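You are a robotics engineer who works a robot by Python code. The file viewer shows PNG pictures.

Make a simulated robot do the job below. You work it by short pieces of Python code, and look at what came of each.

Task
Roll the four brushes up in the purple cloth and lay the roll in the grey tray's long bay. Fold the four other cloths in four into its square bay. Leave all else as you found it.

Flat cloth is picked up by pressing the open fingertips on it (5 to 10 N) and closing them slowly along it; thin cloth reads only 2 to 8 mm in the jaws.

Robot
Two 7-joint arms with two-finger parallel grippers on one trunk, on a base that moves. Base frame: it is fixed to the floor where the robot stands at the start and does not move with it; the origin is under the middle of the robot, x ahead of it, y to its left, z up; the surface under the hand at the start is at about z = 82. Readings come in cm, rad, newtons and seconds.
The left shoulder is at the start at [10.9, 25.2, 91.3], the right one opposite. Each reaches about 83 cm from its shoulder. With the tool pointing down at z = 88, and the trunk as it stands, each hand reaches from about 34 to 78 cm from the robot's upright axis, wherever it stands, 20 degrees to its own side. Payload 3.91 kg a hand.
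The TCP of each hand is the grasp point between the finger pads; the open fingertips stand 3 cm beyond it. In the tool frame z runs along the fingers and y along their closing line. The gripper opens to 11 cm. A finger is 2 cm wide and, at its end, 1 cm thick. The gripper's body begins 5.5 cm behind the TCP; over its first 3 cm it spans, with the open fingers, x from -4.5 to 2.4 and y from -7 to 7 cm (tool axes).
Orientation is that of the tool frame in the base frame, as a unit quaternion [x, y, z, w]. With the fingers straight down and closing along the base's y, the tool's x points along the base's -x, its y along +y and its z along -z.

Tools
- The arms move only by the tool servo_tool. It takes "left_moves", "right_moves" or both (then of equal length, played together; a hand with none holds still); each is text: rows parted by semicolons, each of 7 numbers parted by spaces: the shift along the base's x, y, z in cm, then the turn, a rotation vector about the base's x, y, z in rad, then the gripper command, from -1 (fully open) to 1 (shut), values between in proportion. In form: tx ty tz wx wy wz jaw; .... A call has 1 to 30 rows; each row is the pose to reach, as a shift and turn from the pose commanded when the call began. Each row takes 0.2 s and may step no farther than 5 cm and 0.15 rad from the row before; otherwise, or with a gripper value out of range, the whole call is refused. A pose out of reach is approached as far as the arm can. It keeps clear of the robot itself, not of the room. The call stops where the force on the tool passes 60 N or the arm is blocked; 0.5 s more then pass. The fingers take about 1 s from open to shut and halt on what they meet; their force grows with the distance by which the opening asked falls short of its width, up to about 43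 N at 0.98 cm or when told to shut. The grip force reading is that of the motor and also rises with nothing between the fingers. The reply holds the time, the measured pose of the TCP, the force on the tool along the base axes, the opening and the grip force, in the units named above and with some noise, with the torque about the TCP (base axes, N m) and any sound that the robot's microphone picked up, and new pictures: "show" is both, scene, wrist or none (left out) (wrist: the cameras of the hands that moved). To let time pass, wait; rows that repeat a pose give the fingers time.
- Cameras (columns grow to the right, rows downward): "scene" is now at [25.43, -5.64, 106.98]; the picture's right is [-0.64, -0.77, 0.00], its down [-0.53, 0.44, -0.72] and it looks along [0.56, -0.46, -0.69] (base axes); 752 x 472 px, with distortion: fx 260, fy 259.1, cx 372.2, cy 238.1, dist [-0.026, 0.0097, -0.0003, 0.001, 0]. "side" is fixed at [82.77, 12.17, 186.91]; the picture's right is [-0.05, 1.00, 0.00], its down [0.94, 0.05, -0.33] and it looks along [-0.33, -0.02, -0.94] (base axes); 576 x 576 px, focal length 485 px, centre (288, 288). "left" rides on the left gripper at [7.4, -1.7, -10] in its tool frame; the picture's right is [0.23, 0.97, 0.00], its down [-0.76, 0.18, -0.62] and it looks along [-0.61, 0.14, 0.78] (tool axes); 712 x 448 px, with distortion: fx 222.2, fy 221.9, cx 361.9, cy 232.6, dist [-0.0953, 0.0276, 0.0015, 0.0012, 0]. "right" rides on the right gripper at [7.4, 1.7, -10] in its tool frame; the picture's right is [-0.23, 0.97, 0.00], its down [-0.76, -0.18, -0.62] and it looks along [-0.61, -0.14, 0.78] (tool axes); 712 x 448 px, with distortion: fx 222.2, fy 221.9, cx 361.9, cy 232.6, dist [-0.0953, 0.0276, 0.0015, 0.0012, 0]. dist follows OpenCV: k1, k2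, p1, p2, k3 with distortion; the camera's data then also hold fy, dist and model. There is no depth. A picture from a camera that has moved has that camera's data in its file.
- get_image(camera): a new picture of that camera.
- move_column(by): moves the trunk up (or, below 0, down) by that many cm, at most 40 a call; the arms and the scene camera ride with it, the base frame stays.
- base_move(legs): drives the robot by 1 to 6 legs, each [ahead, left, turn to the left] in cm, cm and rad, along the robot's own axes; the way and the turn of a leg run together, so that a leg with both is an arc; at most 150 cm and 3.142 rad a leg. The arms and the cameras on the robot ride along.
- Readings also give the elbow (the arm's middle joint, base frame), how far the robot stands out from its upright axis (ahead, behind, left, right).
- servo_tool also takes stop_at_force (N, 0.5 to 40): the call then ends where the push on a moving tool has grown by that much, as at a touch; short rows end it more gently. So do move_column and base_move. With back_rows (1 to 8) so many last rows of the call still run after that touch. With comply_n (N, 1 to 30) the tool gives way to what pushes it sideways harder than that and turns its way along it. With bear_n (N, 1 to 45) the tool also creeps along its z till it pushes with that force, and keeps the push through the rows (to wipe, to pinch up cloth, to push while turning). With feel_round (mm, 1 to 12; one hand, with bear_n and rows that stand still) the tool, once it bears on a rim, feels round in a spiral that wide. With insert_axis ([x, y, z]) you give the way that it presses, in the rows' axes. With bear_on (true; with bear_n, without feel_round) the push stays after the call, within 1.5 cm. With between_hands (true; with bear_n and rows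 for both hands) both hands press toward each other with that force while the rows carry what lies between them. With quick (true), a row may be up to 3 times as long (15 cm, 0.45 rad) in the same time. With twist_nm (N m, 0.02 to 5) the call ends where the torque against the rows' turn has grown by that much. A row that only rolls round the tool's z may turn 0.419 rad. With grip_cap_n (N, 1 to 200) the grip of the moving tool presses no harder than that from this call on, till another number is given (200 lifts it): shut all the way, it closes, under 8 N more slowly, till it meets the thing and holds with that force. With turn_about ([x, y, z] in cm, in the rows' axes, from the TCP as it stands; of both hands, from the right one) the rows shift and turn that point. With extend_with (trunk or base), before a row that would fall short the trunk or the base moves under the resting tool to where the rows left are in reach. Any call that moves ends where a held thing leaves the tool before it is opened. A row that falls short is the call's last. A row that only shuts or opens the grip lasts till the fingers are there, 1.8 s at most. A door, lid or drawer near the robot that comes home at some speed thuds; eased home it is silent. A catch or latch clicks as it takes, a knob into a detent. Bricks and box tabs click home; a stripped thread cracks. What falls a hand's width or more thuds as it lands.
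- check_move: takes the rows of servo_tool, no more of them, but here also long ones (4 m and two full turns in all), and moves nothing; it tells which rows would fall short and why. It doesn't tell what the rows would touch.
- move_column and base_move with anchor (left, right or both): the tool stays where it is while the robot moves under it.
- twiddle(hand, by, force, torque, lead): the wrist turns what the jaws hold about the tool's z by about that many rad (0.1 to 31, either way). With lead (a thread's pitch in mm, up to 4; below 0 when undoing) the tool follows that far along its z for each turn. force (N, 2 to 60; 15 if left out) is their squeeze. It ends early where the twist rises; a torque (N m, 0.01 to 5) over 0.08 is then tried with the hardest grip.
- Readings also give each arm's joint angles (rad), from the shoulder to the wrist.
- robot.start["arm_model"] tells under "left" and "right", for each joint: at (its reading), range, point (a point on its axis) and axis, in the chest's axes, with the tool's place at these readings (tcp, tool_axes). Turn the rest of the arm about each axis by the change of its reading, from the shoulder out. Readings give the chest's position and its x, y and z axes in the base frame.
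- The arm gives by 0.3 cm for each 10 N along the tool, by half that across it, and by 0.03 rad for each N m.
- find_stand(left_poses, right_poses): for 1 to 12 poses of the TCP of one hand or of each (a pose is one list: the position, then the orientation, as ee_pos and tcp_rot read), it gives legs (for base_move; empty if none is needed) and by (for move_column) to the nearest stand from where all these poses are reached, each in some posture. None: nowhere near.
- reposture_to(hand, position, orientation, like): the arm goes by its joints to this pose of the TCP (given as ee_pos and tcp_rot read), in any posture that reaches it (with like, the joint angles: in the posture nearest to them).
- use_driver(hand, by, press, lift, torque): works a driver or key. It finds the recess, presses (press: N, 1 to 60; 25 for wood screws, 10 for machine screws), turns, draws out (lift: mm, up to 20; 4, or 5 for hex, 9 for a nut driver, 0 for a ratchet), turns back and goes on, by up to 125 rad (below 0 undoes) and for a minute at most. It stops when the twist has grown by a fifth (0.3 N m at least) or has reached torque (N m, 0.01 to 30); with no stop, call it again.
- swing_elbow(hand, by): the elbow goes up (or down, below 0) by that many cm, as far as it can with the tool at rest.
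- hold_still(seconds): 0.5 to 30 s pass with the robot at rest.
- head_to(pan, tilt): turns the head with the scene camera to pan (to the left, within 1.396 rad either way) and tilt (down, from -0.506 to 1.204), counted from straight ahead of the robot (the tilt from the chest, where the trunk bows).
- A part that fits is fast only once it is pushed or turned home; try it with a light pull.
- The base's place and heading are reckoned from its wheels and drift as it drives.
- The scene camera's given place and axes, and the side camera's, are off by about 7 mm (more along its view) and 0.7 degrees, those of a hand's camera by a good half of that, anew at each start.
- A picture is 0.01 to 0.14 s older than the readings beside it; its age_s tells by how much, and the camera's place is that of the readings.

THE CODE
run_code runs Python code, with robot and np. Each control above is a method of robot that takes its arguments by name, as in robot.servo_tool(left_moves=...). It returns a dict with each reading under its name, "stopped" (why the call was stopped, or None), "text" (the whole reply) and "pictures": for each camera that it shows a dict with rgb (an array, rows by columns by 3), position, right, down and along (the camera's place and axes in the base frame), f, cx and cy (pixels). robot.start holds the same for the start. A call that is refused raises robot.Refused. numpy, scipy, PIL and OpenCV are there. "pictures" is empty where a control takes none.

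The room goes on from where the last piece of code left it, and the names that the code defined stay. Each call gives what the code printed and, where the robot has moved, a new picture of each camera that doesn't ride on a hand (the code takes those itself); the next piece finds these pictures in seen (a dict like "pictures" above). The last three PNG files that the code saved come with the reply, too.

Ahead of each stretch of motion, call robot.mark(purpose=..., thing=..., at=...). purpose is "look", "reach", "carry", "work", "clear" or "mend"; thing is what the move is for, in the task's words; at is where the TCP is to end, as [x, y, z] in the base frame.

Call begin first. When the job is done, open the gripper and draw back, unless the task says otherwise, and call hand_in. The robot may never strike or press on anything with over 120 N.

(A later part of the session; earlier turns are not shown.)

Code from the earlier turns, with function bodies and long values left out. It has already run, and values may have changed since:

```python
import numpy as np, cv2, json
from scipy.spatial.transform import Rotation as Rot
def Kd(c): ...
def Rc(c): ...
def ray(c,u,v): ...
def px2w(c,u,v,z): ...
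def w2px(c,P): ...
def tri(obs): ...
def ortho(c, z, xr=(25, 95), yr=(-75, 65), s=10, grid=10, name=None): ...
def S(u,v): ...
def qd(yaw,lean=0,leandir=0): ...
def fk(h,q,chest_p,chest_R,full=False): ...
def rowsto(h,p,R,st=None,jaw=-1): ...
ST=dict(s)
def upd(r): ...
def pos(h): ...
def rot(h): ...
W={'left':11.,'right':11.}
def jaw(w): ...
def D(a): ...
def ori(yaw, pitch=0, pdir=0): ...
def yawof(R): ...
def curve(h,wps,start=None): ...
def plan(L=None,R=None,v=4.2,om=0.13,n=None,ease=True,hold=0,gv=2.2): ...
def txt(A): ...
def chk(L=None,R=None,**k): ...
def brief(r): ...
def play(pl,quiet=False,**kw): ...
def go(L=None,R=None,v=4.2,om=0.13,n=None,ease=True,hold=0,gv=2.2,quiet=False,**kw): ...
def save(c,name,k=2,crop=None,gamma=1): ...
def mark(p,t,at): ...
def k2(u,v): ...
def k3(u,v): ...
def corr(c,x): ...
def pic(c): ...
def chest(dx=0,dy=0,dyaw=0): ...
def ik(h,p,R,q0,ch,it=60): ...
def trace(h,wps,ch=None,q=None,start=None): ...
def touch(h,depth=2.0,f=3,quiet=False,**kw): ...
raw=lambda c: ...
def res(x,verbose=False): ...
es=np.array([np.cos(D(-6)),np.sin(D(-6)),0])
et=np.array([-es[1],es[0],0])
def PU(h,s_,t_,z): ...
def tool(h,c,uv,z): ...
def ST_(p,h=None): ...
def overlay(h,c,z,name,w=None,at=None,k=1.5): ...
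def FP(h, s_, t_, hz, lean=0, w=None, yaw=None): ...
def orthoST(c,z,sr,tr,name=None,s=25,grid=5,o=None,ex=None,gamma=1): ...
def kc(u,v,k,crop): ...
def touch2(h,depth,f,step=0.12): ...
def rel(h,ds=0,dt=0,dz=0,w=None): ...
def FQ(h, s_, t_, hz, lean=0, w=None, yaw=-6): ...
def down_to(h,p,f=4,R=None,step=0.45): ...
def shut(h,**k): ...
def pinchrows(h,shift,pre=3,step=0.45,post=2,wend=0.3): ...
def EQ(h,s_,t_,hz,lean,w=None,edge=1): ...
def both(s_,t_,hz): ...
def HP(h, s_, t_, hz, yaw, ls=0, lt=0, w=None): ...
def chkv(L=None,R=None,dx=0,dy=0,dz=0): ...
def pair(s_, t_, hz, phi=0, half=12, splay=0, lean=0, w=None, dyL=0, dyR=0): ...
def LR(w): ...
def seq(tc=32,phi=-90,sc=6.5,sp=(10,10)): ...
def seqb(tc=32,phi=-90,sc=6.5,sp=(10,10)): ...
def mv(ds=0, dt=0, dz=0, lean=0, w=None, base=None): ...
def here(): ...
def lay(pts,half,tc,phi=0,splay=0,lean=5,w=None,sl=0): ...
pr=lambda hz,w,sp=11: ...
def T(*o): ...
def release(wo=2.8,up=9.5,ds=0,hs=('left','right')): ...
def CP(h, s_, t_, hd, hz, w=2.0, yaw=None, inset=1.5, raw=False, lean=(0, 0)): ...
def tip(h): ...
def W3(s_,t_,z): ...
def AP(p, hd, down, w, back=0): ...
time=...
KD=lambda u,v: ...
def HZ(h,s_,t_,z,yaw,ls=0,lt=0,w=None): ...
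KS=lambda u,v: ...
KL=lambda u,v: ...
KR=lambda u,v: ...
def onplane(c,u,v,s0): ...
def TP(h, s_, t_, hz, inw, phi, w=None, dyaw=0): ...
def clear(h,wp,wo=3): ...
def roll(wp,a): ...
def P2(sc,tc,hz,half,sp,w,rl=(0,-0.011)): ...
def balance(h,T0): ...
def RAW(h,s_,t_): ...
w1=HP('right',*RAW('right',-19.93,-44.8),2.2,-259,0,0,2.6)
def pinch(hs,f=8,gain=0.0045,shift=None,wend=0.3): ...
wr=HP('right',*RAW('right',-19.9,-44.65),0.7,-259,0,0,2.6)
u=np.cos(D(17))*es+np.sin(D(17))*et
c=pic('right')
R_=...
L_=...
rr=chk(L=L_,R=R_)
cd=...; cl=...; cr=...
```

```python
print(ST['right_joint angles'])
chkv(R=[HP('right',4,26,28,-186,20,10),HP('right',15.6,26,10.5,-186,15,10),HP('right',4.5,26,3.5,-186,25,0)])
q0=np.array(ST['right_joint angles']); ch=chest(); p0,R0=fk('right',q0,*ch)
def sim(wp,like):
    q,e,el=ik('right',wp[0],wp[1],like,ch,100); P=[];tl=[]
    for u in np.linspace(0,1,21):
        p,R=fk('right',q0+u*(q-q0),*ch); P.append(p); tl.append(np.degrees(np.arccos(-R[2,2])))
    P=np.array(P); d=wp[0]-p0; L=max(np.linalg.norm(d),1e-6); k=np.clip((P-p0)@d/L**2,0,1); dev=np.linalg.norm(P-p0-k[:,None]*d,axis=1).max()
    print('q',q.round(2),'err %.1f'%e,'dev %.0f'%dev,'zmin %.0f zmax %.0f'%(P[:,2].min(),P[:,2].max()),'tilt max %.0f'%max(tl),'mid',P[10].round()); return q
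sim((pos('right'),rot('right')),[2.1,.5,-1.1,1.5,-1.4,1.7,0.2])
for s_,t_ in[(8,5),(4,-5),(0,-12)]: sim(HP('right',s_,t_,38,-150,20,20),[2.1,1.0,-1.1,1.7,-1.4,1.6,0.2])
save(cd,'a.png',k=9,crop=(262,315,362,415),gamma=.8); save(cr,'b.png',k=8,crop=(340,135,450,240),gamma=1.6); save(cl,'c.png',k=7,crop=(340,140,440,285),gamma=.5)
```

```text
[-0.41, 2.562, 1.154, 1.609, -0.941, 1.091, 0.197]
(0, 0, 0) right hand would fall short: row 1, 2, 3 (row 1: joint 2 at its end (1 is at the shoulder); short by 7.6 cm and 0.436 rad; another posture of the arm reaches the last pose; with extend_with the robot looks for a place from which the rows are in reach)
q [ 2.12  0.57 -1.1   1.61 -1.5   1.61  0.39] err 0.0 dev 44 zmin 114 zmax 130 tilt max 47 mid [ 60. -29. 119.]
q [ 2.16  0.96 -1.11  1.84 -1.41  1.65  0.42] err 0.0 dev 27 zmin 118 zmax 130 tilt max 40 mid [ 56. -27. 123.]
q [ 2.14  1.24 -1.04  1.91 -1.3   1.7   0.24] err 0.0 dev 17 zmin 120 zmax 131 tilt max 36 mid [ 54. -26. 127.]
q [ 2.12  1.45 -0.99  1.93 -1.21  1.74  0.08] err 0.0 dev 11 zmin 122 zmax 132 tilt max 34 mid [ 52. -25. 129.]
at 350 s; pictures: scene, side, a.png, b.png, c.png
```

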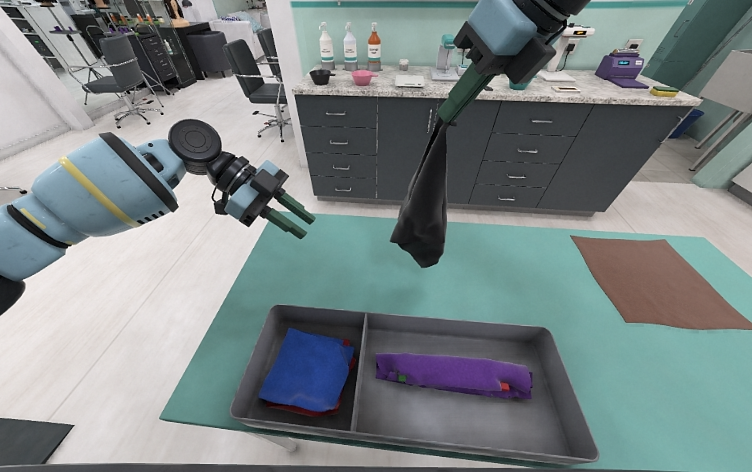

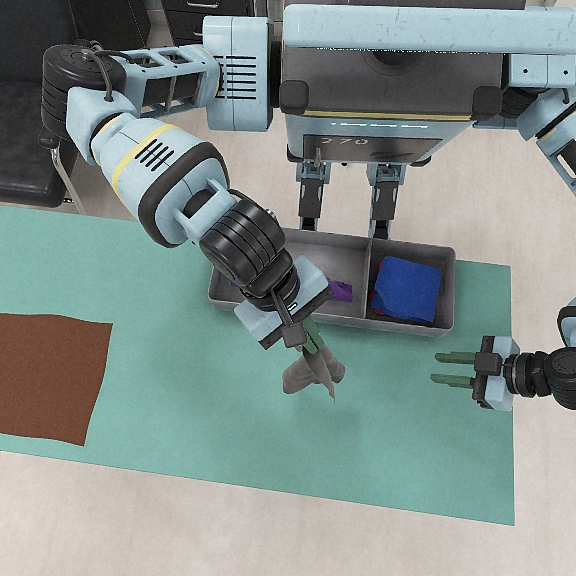

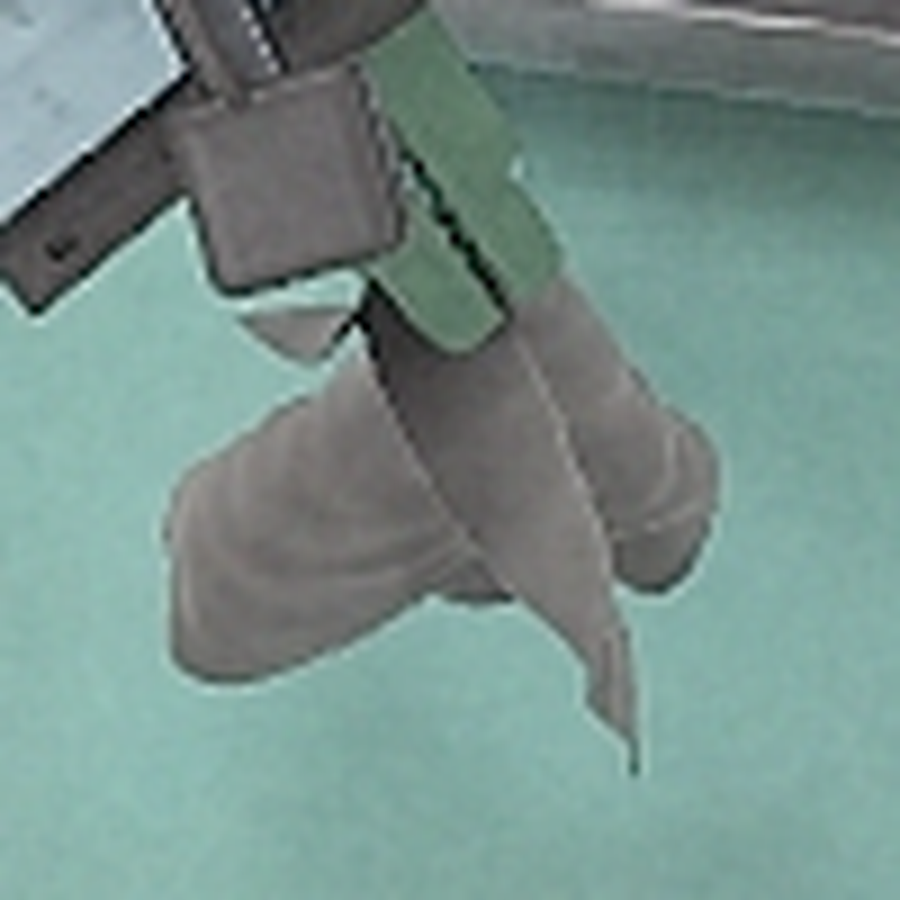

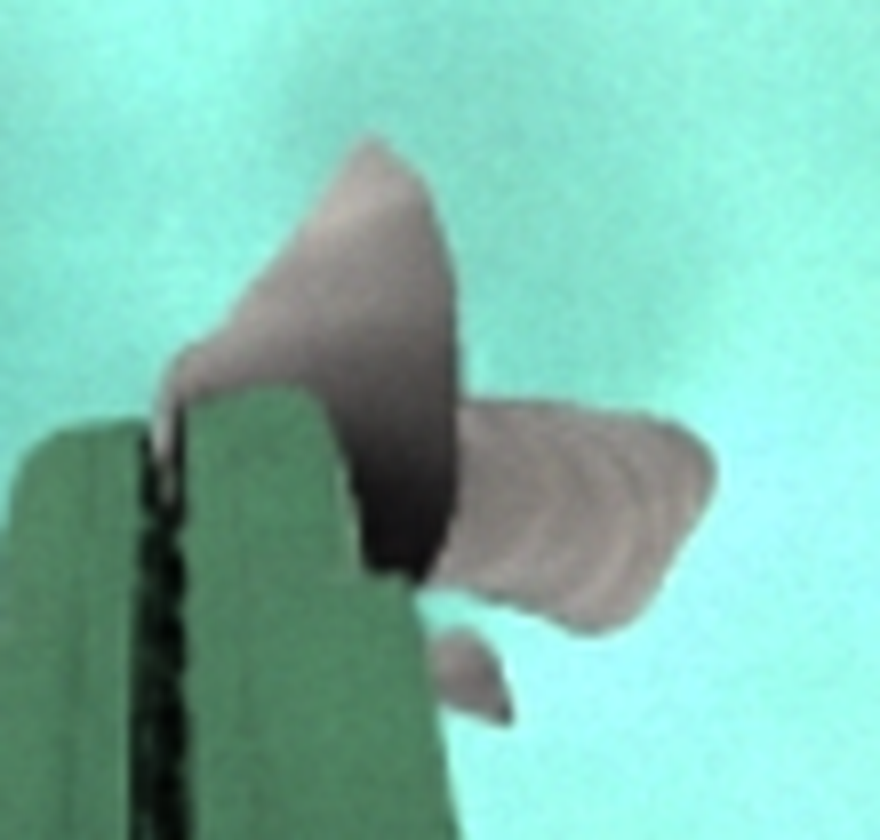

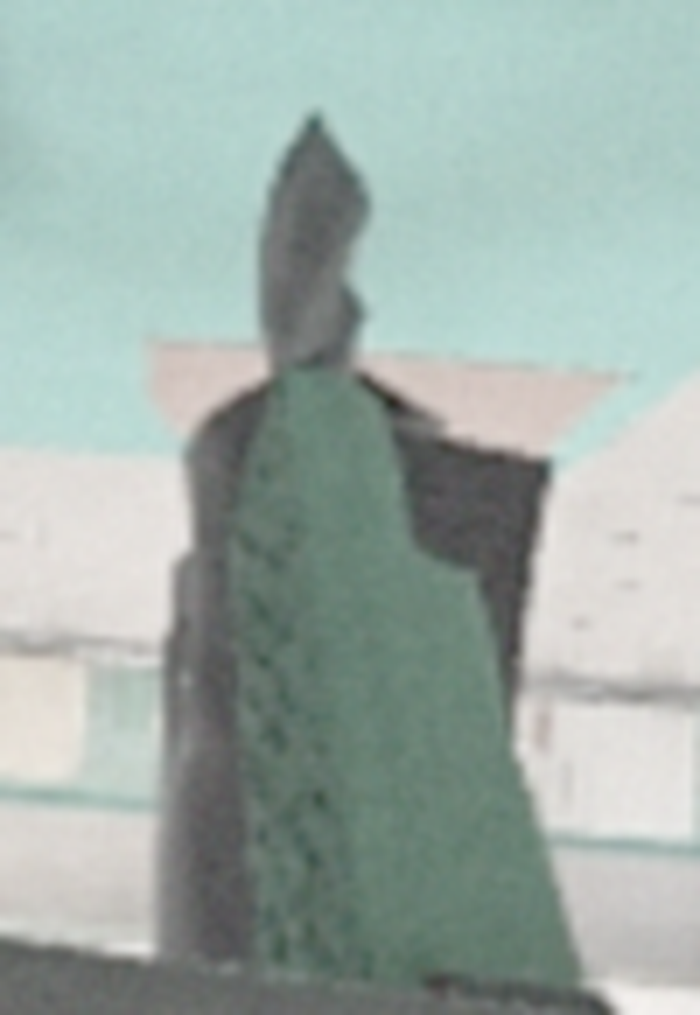

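```python
wp=HP('right',4,-7,40,-125,20,20)
q=sim(wp,[2.1,1.2,-1.1,1.8,-1.4,1.6,0.0])
P=np.array([ST_(fk('right',q0+u*(q-q0),*ch)[0]) for u in np.linspace(0,1,9)]).round(); print(P)
mark('mend','black cloth',wp[0])
try:
    r=upd(robot.reposture_to(hand='right',position=[float(x) for x in wp[0]],orientation=[float(x) for x in wp[1].as_quat()],like=[float(x) for x in q])); brief(r)
except robot.Refused as e: print('refused',e)
```

```text
q [ 2.19  1.25 -1.03  1.84 -1.28  1.76 -0.25] err 0.0 dev 16 zmin 122 zmax 132 tilt max 37 mid [ 53. -27. 128.]
[[ 10.  19. 122.]
 [ 11.   4. 128.]
 [  8.  -9. 132.]
 [  3. -18. 131.]
 [  0. -23. 128.]
 [ -0. -23. 124.]
 [  1. -20. 122.]
 [  2. -14. 122.]
 [  3.  -8. 124.]]
refused it found no way there; nothing moved
at 350 s; pictures: scene, side
```

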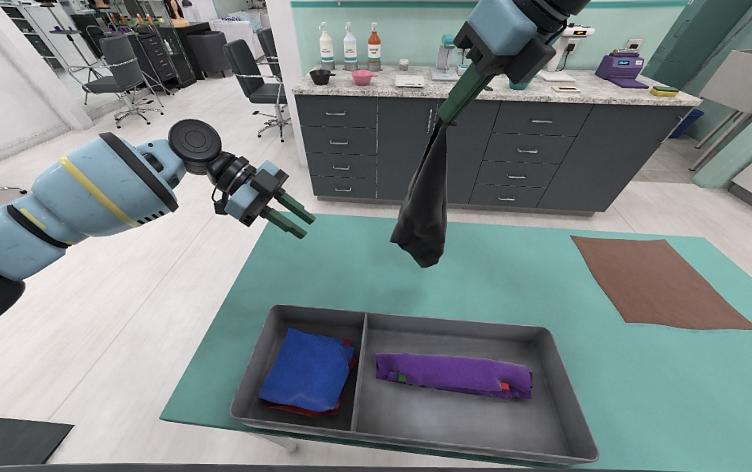

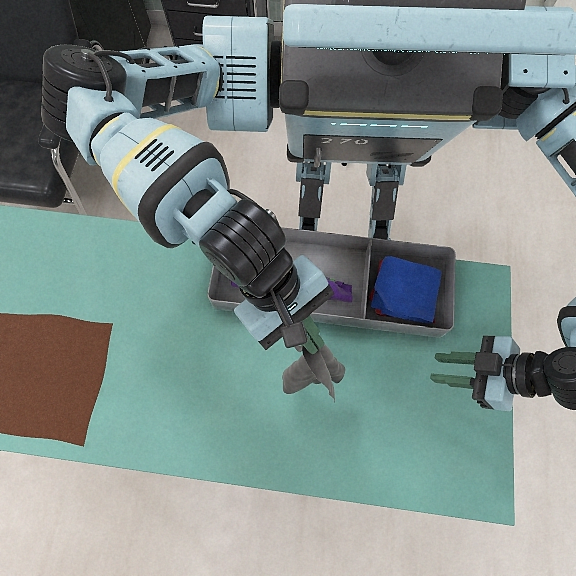

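```python
done=False
for (s_,t_,hz,yw,ls,lt) in[(2,-11,40,-135,20,20),(0,-15,40,-140,20,20),(0,-19,40,-145,22,18),(0,-23,40,-150,25,15),(0,-23,38,-150,15,10)]:
    wp=HP('right',s_,t_,hz,yw,ls,lt); q=sim(wp,[2.1,1.5,-1.1,1.8,-1.4,1.6,0.0])
    mark('mend','black cloth',wp[0])
    try:
        r=upd(robot.reposture_to(hand='right',position=[float(x) for x in wp[0]],orientation=[float(x) for x in wp[1].as_quat()],like=[float(x) for x in q])); brief(r); done=True; break
    except robot.Refused as e: print('refused',e)
```

```text
q [ 2.19  1.35 -1.02  1.84 -1.24  1.78 -0.16] err 0.0 dev 13 zmin 122 zmax 133 tilt max 36 mid [ 52. -26. 129.]
refused it found no way there; nothing moved
q [ 2.2   1.45 -1.01  1.82 -1.2   1.82 -0.17] err 0.0 dev 10 zmin 122 zmax 133 tilt max 34 mid [ 51. -27. 131.]
t=353.5 stopped=None
  L p=[ 67.09  39.47 101.23] yaw=-111.1 F=[ 0.1 -0.5  1.1] w=2.81 g=0.1 q=[ 1.73  0.73 -1.27  1.44  2.13 -1.3  -1.28] el=[ 44.  70. 111.]
  R p=[ 52.26 -19.53 124.4 ] yaw=-139.8 F=[-1.  -0.2 -0.4] w=0.19 g=25.7 q=[ 0.74  2.02  0.05  1.82 -0.84  1.38 -0.43] el=[ 16. -30. 132.]
at 354 s; pictures: scene, side
```

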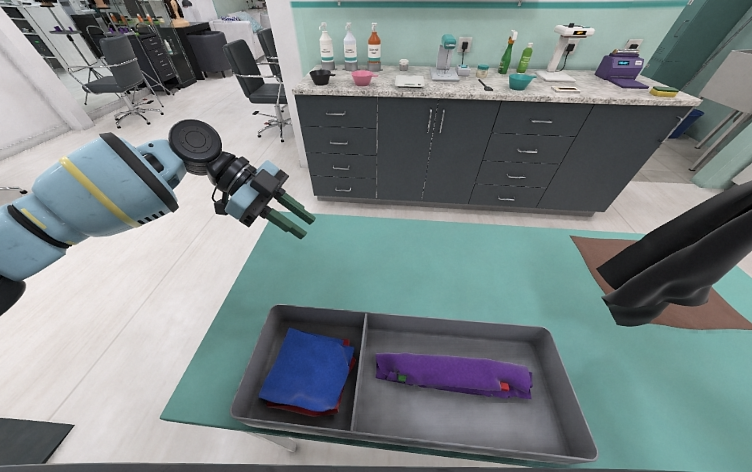

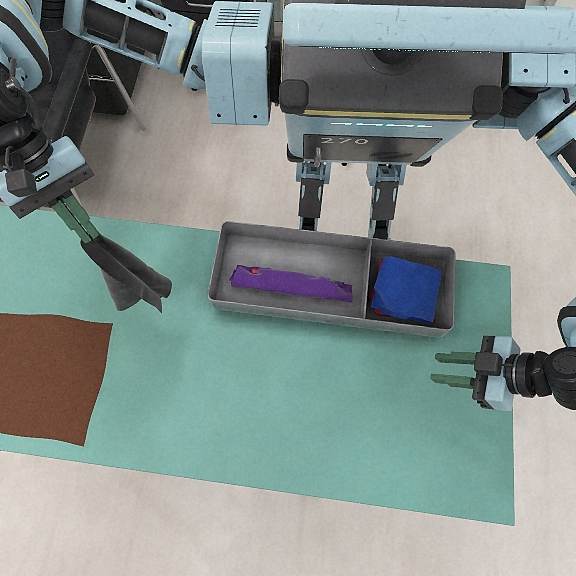

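```python
q0=np.array(ST['right_joint angles']); ch=chest(); p0,R0=fk('right',q0,*ch)
for (s_,t_,hz,yw,ls,lt) in[(9,17,38.5,-75,5,28),(9,12,38.5,-85,10,27),(8,5,39,-100,15,25)]:
    wp=HP('right',s_,t_,hz,yw,ls,lt); q=sim(wp,[2.1,.6,-1.1,1.6,-1.4,1.6,-0.8])
    print(np.array([ST_(fk('right',q0+u*(q-q0),*ch)[0]) for u in np.linspace(0,1,7)]).round().tolist())
```

```text
q [ 2.12  0.62 -1.07  1.54 -1.31  1.67 -0.8 ] err 0.0 dev 9 zmin 116 zmax 124 tilt max 46 mid [ 60. -15. 116.]
[[-1.0, -16.0, 124.0], [-0.0, -19.0, 121.0], [2.0, -17.0, 118.0], [6.0, -11.0, 116.0], [9.0, -3.0, 117.0], [10.0, 6.0, 120.0], [8.0, 15.0, 123.0]]
q [ 2.11  0.76 -1.06  1.65 -1.33  1.66 -0.67] err 0.0 dev 8 zmin 117 zmax 124 tilt max 43 mid [ 58. -17. 117.]
[[-1.0, -16.0, 124.0], [-1.0, -19.0, 121.0], [1.0, -17.0, 119.0], [4.0, -13.0, 117.0], [7.0, -6.0, 118.0], [8.0, 2.0, 120.0], [8.0, 10.0, 123.0]]
q [ 2.12  0.94 -1.04  1.74 -1.33  1.68 -0.49] err 0.0 dev 7 zmin 118 zmax 124 tilt max 40 mid [ 56. -18. 118.]
[[-1.0, -16.0, 124.0], [-1.0, -19.0, 122.0], [0.0, -18.0, 119.0], [2.0, -15.0, 118.0], [5.0, -9.0, 118.0], [6.0, -3.0, 120.0], [7.0, 3.0, 123.0]]
at 354 s; pictures: none, as the robot has not moved
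```

```python
for (s_,t_,hz,yw,ls,lt) in[(9,17,38.5,-75,5,28),(9,12,38.5,-85,10,27),(8,5,38,-100,15,25),(6,-1,38,-110,15,25)]:
    wp=HP('right',s_,t_,hz,yw,ls,lt); q=sim(wp,[2.1,.6,-1.1,1.6,-1.4,1.6,-0.8])
    mark('mend','black cloth',wp[0])
    try:
        r=upd(robot.reposture_to(hand='right',position=[float(x) for x in wp[0]],orientation=[float(x) for x in wp[1].as_quat()],like=[float(x) for x in q])); brief(r); break
    except robot.Refused as e: print('refused',e)
time.sleep(3)
cd=pic('side'); cr=pic('right'); cl=pic('left'); cs=pic('scene')
save(cd,'a.png',k=6,crop=(220,300,380,430),gamma=.8); save(cr,'b.png',k=4,crop=(220,40,480,260),gamma=1.2); save(cs,'c.png',k=4,crop=(330,90,560,310),gamma=.5)
```

```text
q [ 2.12  0.62 -1.07  1.54 -1.31  1.67 -0.8 ] err 0.0 dev 9 zmin 116 zmax 124 tilt max 46 mid [ 60. -15. 116.]
refused it found no way there; nothing moved
q [ 2.11  0.76 -1.06  1.65 -1.33  1.66 -0.67] err 0.0 dev 8 zmin 117 zmax 124 tilt max 43 mid [ 58. -17. 117.]
refused it found no way there; nothing moved
q [ 2.1   0.96 -1.04  1.77 -1.34  1.66 -0.49] err 0.0 dev 7 zmin 118 zmax 124 tilt max 39 mid [ 56. -18. 118.]
refused it found no way there; nothing moved
q [ 2.08  1.11 -1.    1.8  -1.27  1.69 -0.42] err 0.0 dev 6 zmin 119 zmax 124 tilt max 38 mid [ 54. -20. 119.]
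refused it found no way there; nothing moved
at 357 s; pictures: scene, side, a.png, b.png, c.png
```

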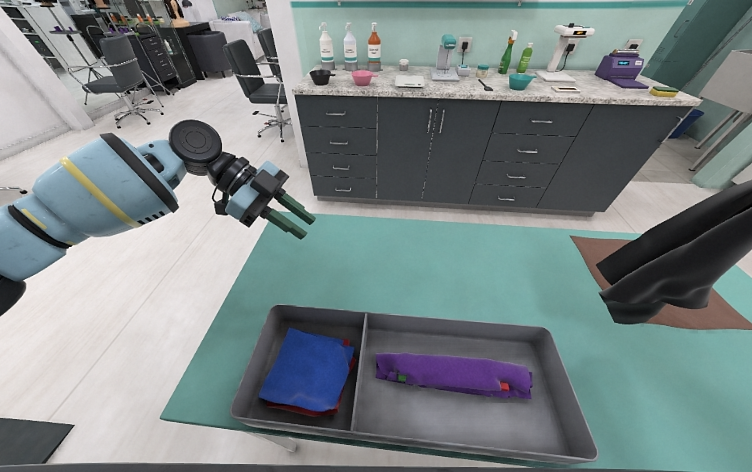

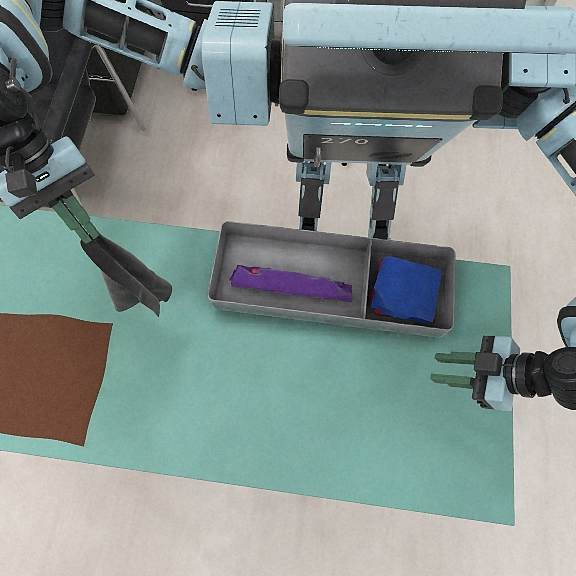

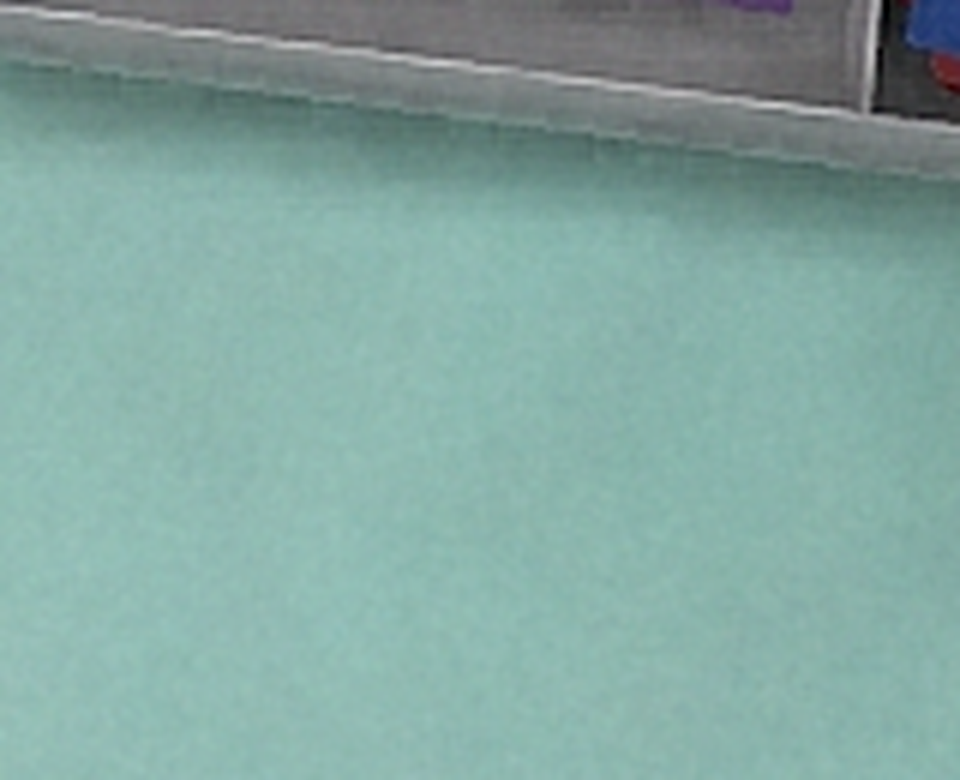

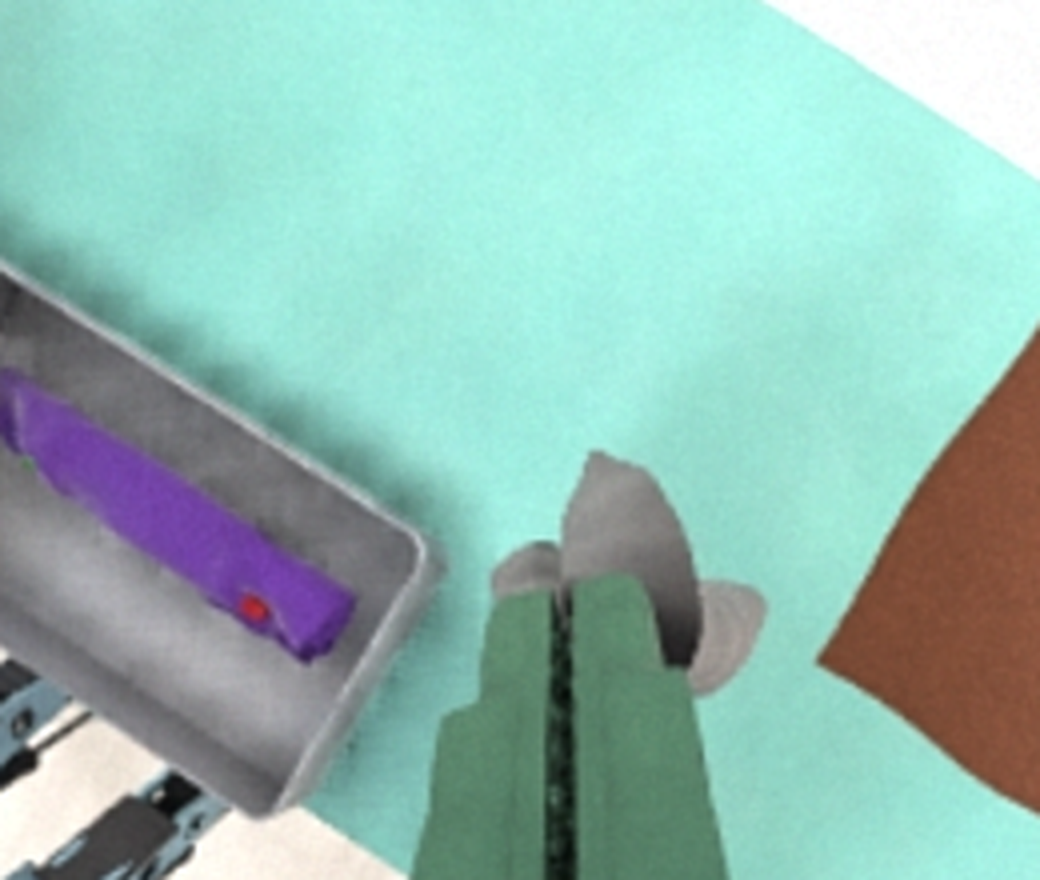

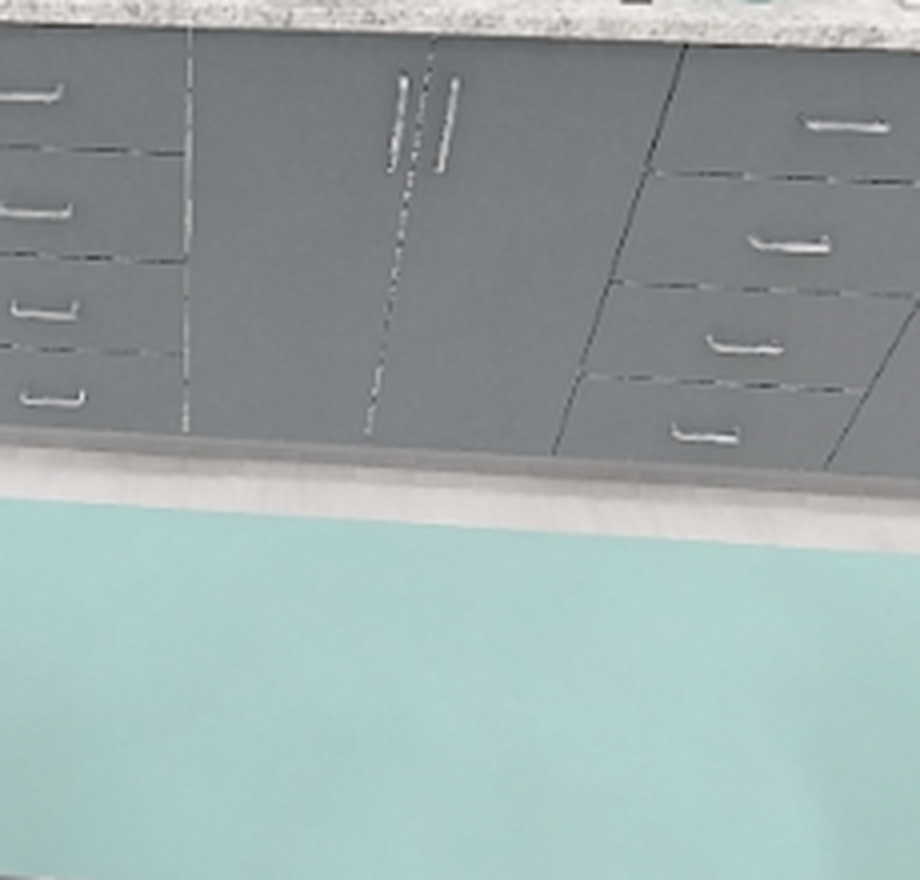

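```python
def selfmotion(h,q,sgn=-1,n=60):
    ch=chest(); p,Rm=fk(h,q,*ch); R=Rot.from_matrix(Rm); prev=None
    for i in range(n):
        t,Rt,pts,axs=fk(h,q,*ch,True); J=np.r_[np.cross(axs,t-pts).T,30*axs.T]; v=np.linalg.svd(J)[2][-1]
        if prev is None:
            e2=fk(h,q+.01*v,*ch,True)[2][3]; v=v*np.sign((e2-pts[3])[2])*sgn
        else: v=v*np.sign(v@prev)
        prev=v; q,e,el=ik(h,p,R,q+.08*v,ch,10)
        if i%6==5: print(q.round(2),el.round(),round(e,2))
selfmotion('right',np.array(ST['right_joint angles']))
end=[HP('right',9,18,38,-75,5,28),HP('right',5,26,28,-96,0,10),HP('right',12,26,3,-96,-5,10),HP('right',2.5,34,13,-96,0,10)]
for mid in [[HP('right',4,-4,37,-120,20,25)],[HP('right',0,-16,36,-135,45,25),HP('right',6,-2,36,-110,35,35)],[HP('right',-3,-20,35,-135,50,10),HP('right',6,-4,36,-110,45,25)],[HP('right',0,-16,36,-135,60,30),HP('right',6,-2,36,-110,45,45)],[HP('right',-8,-22,33,-140,25,0),HP('right',-1,-16,33,-120,25,5),HP('right',8,2,37,-90,25,15)]]:
    chkv(R=mid+end)
```

```text
[ 0.62  1.81  0.34  1.82 -1.02  1.56 -0.3 ] [ 19. -32. 126.] 0.0
[ 0.35  1.72  0.7   1.82 -1.09  1.65 -0.24] [ 21. -33. 124.] 0.0
[ 0.04  1.69  1.05  1.82 -1.13  1.71 -0.22] [ 22. -33. 123.] 0.02
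[-0.28  1.67  1.4   1.82 -1.16  1.74 -0.2 ] [ 23. -33. 122.] 0.0
[-0.61  1.67  1.75  1.82 -1.18  1.77 -0.19] [ 23. -33. 121.] 0.0
[-0.93  1.69  2.11  1.82 -1.21  1.81 -0.17] [ 24. -33. 120.] 0.0
[-1.15  1.71  2.36  1.82 -1.23  1.85 -0.16] [ 25. -33. 119.] 0.0
[-1.15  1.71  2.36  1.82 -1.23  1.85 -0.16] [ 25. -33. 119.] 0.0
[-1.15  1.71  2.36  1.82 -1.23  1.85 -0.16] [ 25. -33. 119.] 0.0
[-1.15  1.71  2.36  1.82 -1.23  1.85 -0.16] [ 25. -33. 119.] 0.0
(0, 0, 0) right hand would fall short: row 3, 4, 5 (row 3: joint 2 at its end (1 is at the shoulder); short by 8.7 cm and 0.332 rad; another posture of the arm reaches the last pose; with extend_with the robot looks for a place from which the rows are in reach)
(0, 0, 0) every row is in reach
(0, 0, 0) every row is in reach
(0, 0, 0) every row is in reach
(0, 0, 0) every row is in reach
at 357 s; pictures: scene, side
```

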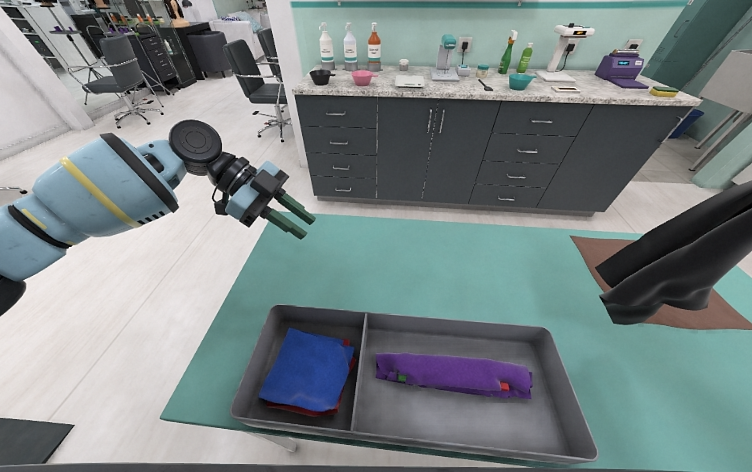

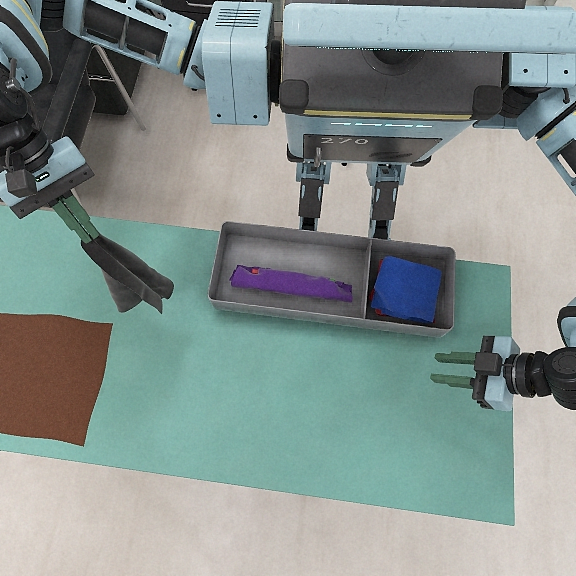

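```python
R_=[HP('right',-2,-18,36,-135,55,20),HP('right',6,-3,36.5,-110,42,35),HP('right',9,17,38.5,-75,5,28)]
pl=plan(None,R_,v=3.6,om=.11); A=pl['right']; E=curve('right',end[1:])[1:]; print(len(A))
rr=robot.check_move(right_moves=txt(np.r_[A,E][-30:])); print(rr['text'])
if 'every row' in rr['text']:
    mark('mend','black cloth',R_[-1][0])
    r=play(pl)
    time.sleep(3)
    cd=pic('side'); cr=pic('right'); cl=pic('left'); cs=pic('scene')
    save(cd,'a.png',k=6,crop=(220,300,380,430),gamma=.8); save(cr,'b.png',k=4,crop=(220,40,480,260),gamma=1.2); save(cs,'c.png',k=4,crop=(330,90,560,310),gamma=.5)
```

```text
20
every row is in reach
t=362.0 stopped=None
  L p=[ 67.05  39.45 101.16] yaw=-111.0 F=[ 0.4 -0.6  1.1] w=2.81 g=0.0 q=[ 1.73  0.73 -1.27  1.44  2.13 -1.3  -1.28] el=[ 44.  70. 111.]
  R p=[ 65.27  10.92 122.9 ] yaw=-71.8 F=[-1.  -0.1 -0.2] w=0.19 g=26.1 q=[ 2.02  0.57 -0.91  1.54 -1.4   1.78 -0.77] el=[ 47. -16. 120.]
  right joints allow a turn about the tool's z of: [3.84, -2.094]
at 365 s; pictures: scene, side, a.png, b.png, c.png
```

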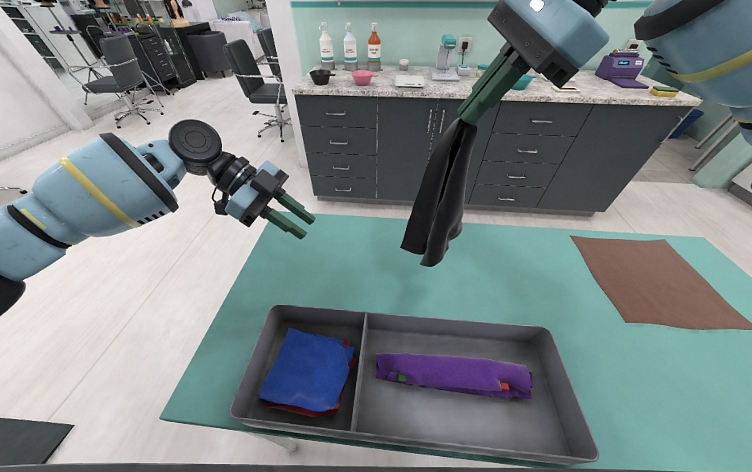

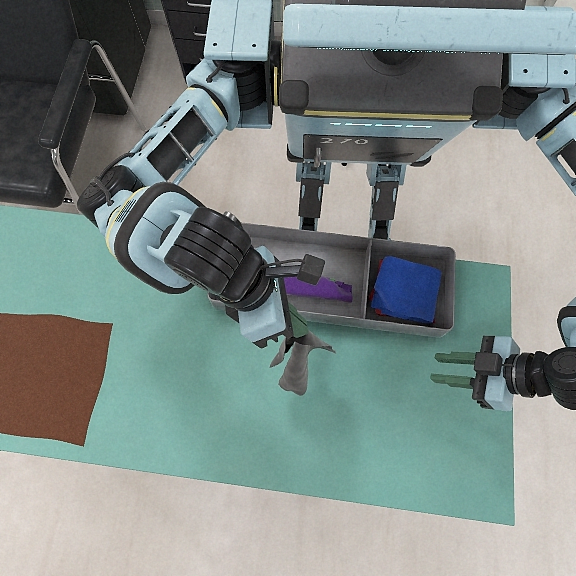

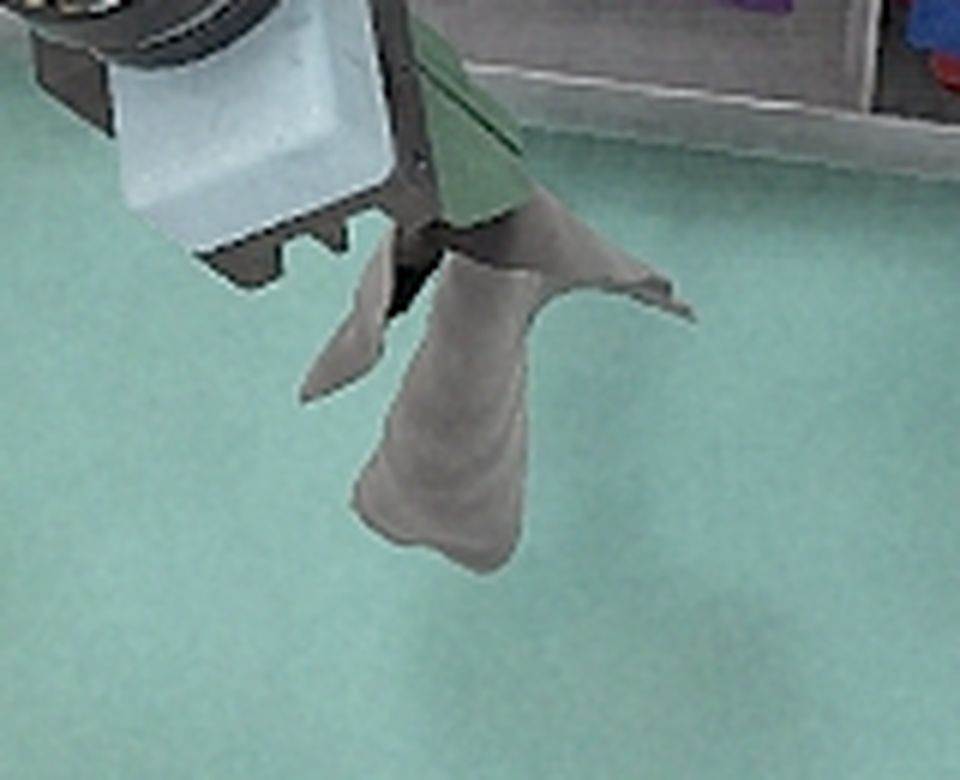

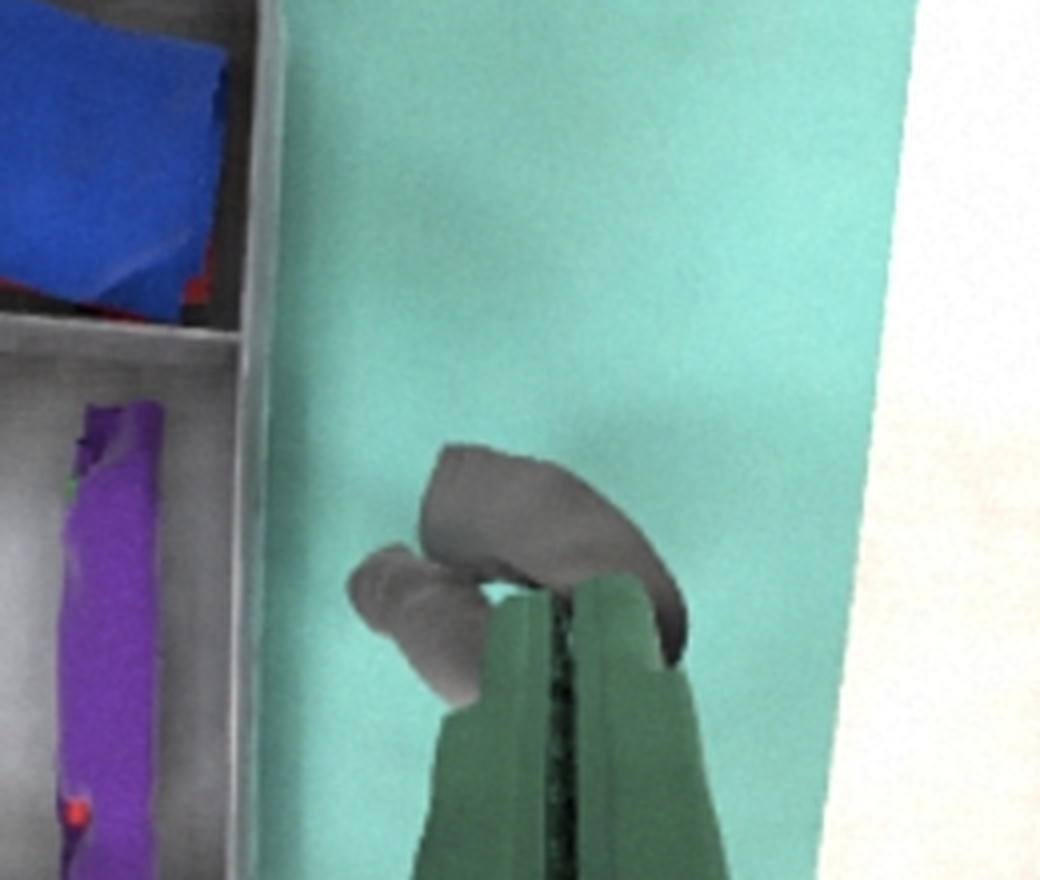

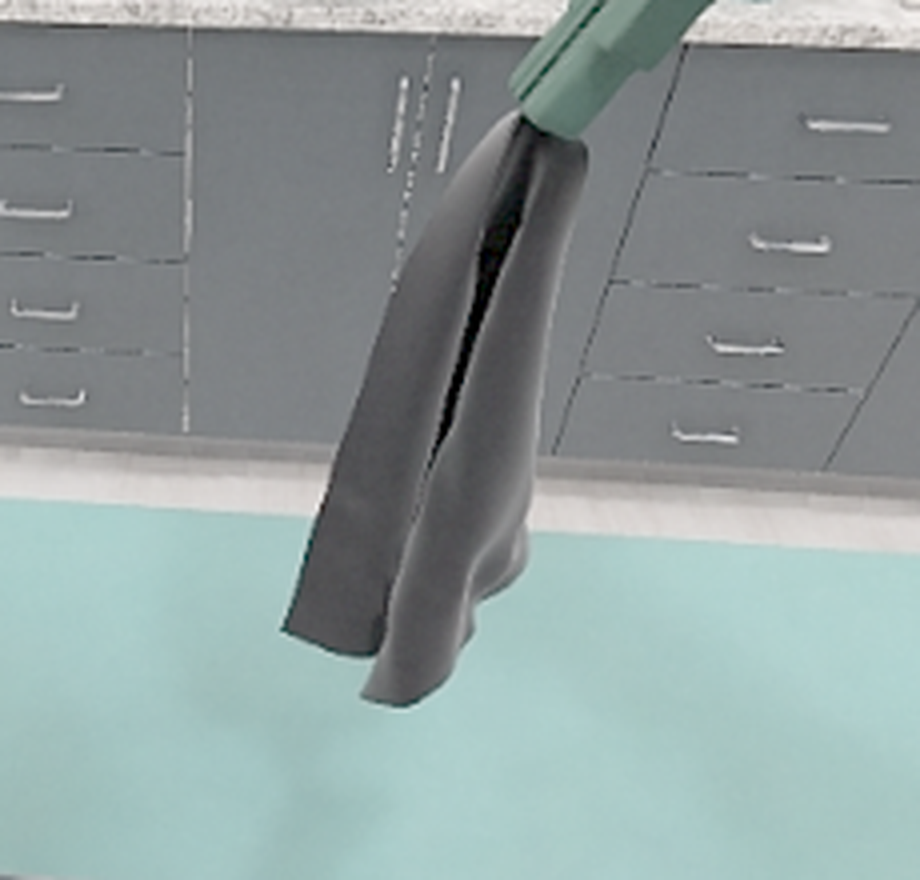

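```python
KS=lambda u,v:(cs,*kc(u,v,4,(330,90))); KD=lambda u,v:(cd,*kc(u,v,6,(220,300))); KR=lambda u,v:(cr,*kc(u,v,4,(220,40)))
G,e=T(KS(281,630),KD(696,321)); print(G,e,T(KS(281,630),KR(445,446)),'hem',T(KS(372,657),KD(560,292)),ST_(tip('right')))
wl=AP(W3(G[0]+.1,G[1]+.25,G[2]+.4),-108,15,3.2,back=4)
print(wl[0]); rr=chk(L=[wl],v=3.5)
if 'every row' in rr['text'] and max(e)<0.8:
    mark('reach','black cloth',wl[0])
    r=go(L=[wl],v=3.5)
    time.sleep(1)
    cd=pic('side'); cr=pic('right'); cl=pic('left'); cs=pic('scene')
    save(cd,'a.png',k=8,crop=(270,310,390,410),gamma=.8); save(cl,'b.png',k=5,crop=(290,90,480,290),gamma=.5); save(cs,'c.png',k=7,crop=(340,180,480,290),gamma=.5)
```

```text
[ 6.5 23.6 97. ] [0.15, 0.15] (array([ 6.5, 23.4, 96.9]), [0.41, 0.41]) hem (array([ 6. , 19.3, 96.2]), [0.1, 0.1]) [  8.65  16.79 120.26]
[67.11 25.71 99.21]
6 rows: every row is in reach
t=368.5 stopped=None
  L p=[67.08 25.72 99.18] yaw=-114.2 F=[ 0.2 -0.7  1.4] w=3.12 g=0.0 q=[ 1.57  0.33 -1.18  1.04  2.42 -1.36 -1.51] el=[ 48.  58. 105.]
  R p=[ 65.27  10.91 122.86] yaw=-71.8 F=[-1.  -0.1 -0.4] w=0.19 g=26.2 q=[ 2.02  0.57 -0.91  1.54 -1.41  1.78 -0.77] el=[ 47. -16. 120.]
  left joints allow a turn about the tool's z of: [1.571, -4.712]
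at 369 s; pictures: scene, side, a.png, b.png, c.png
```

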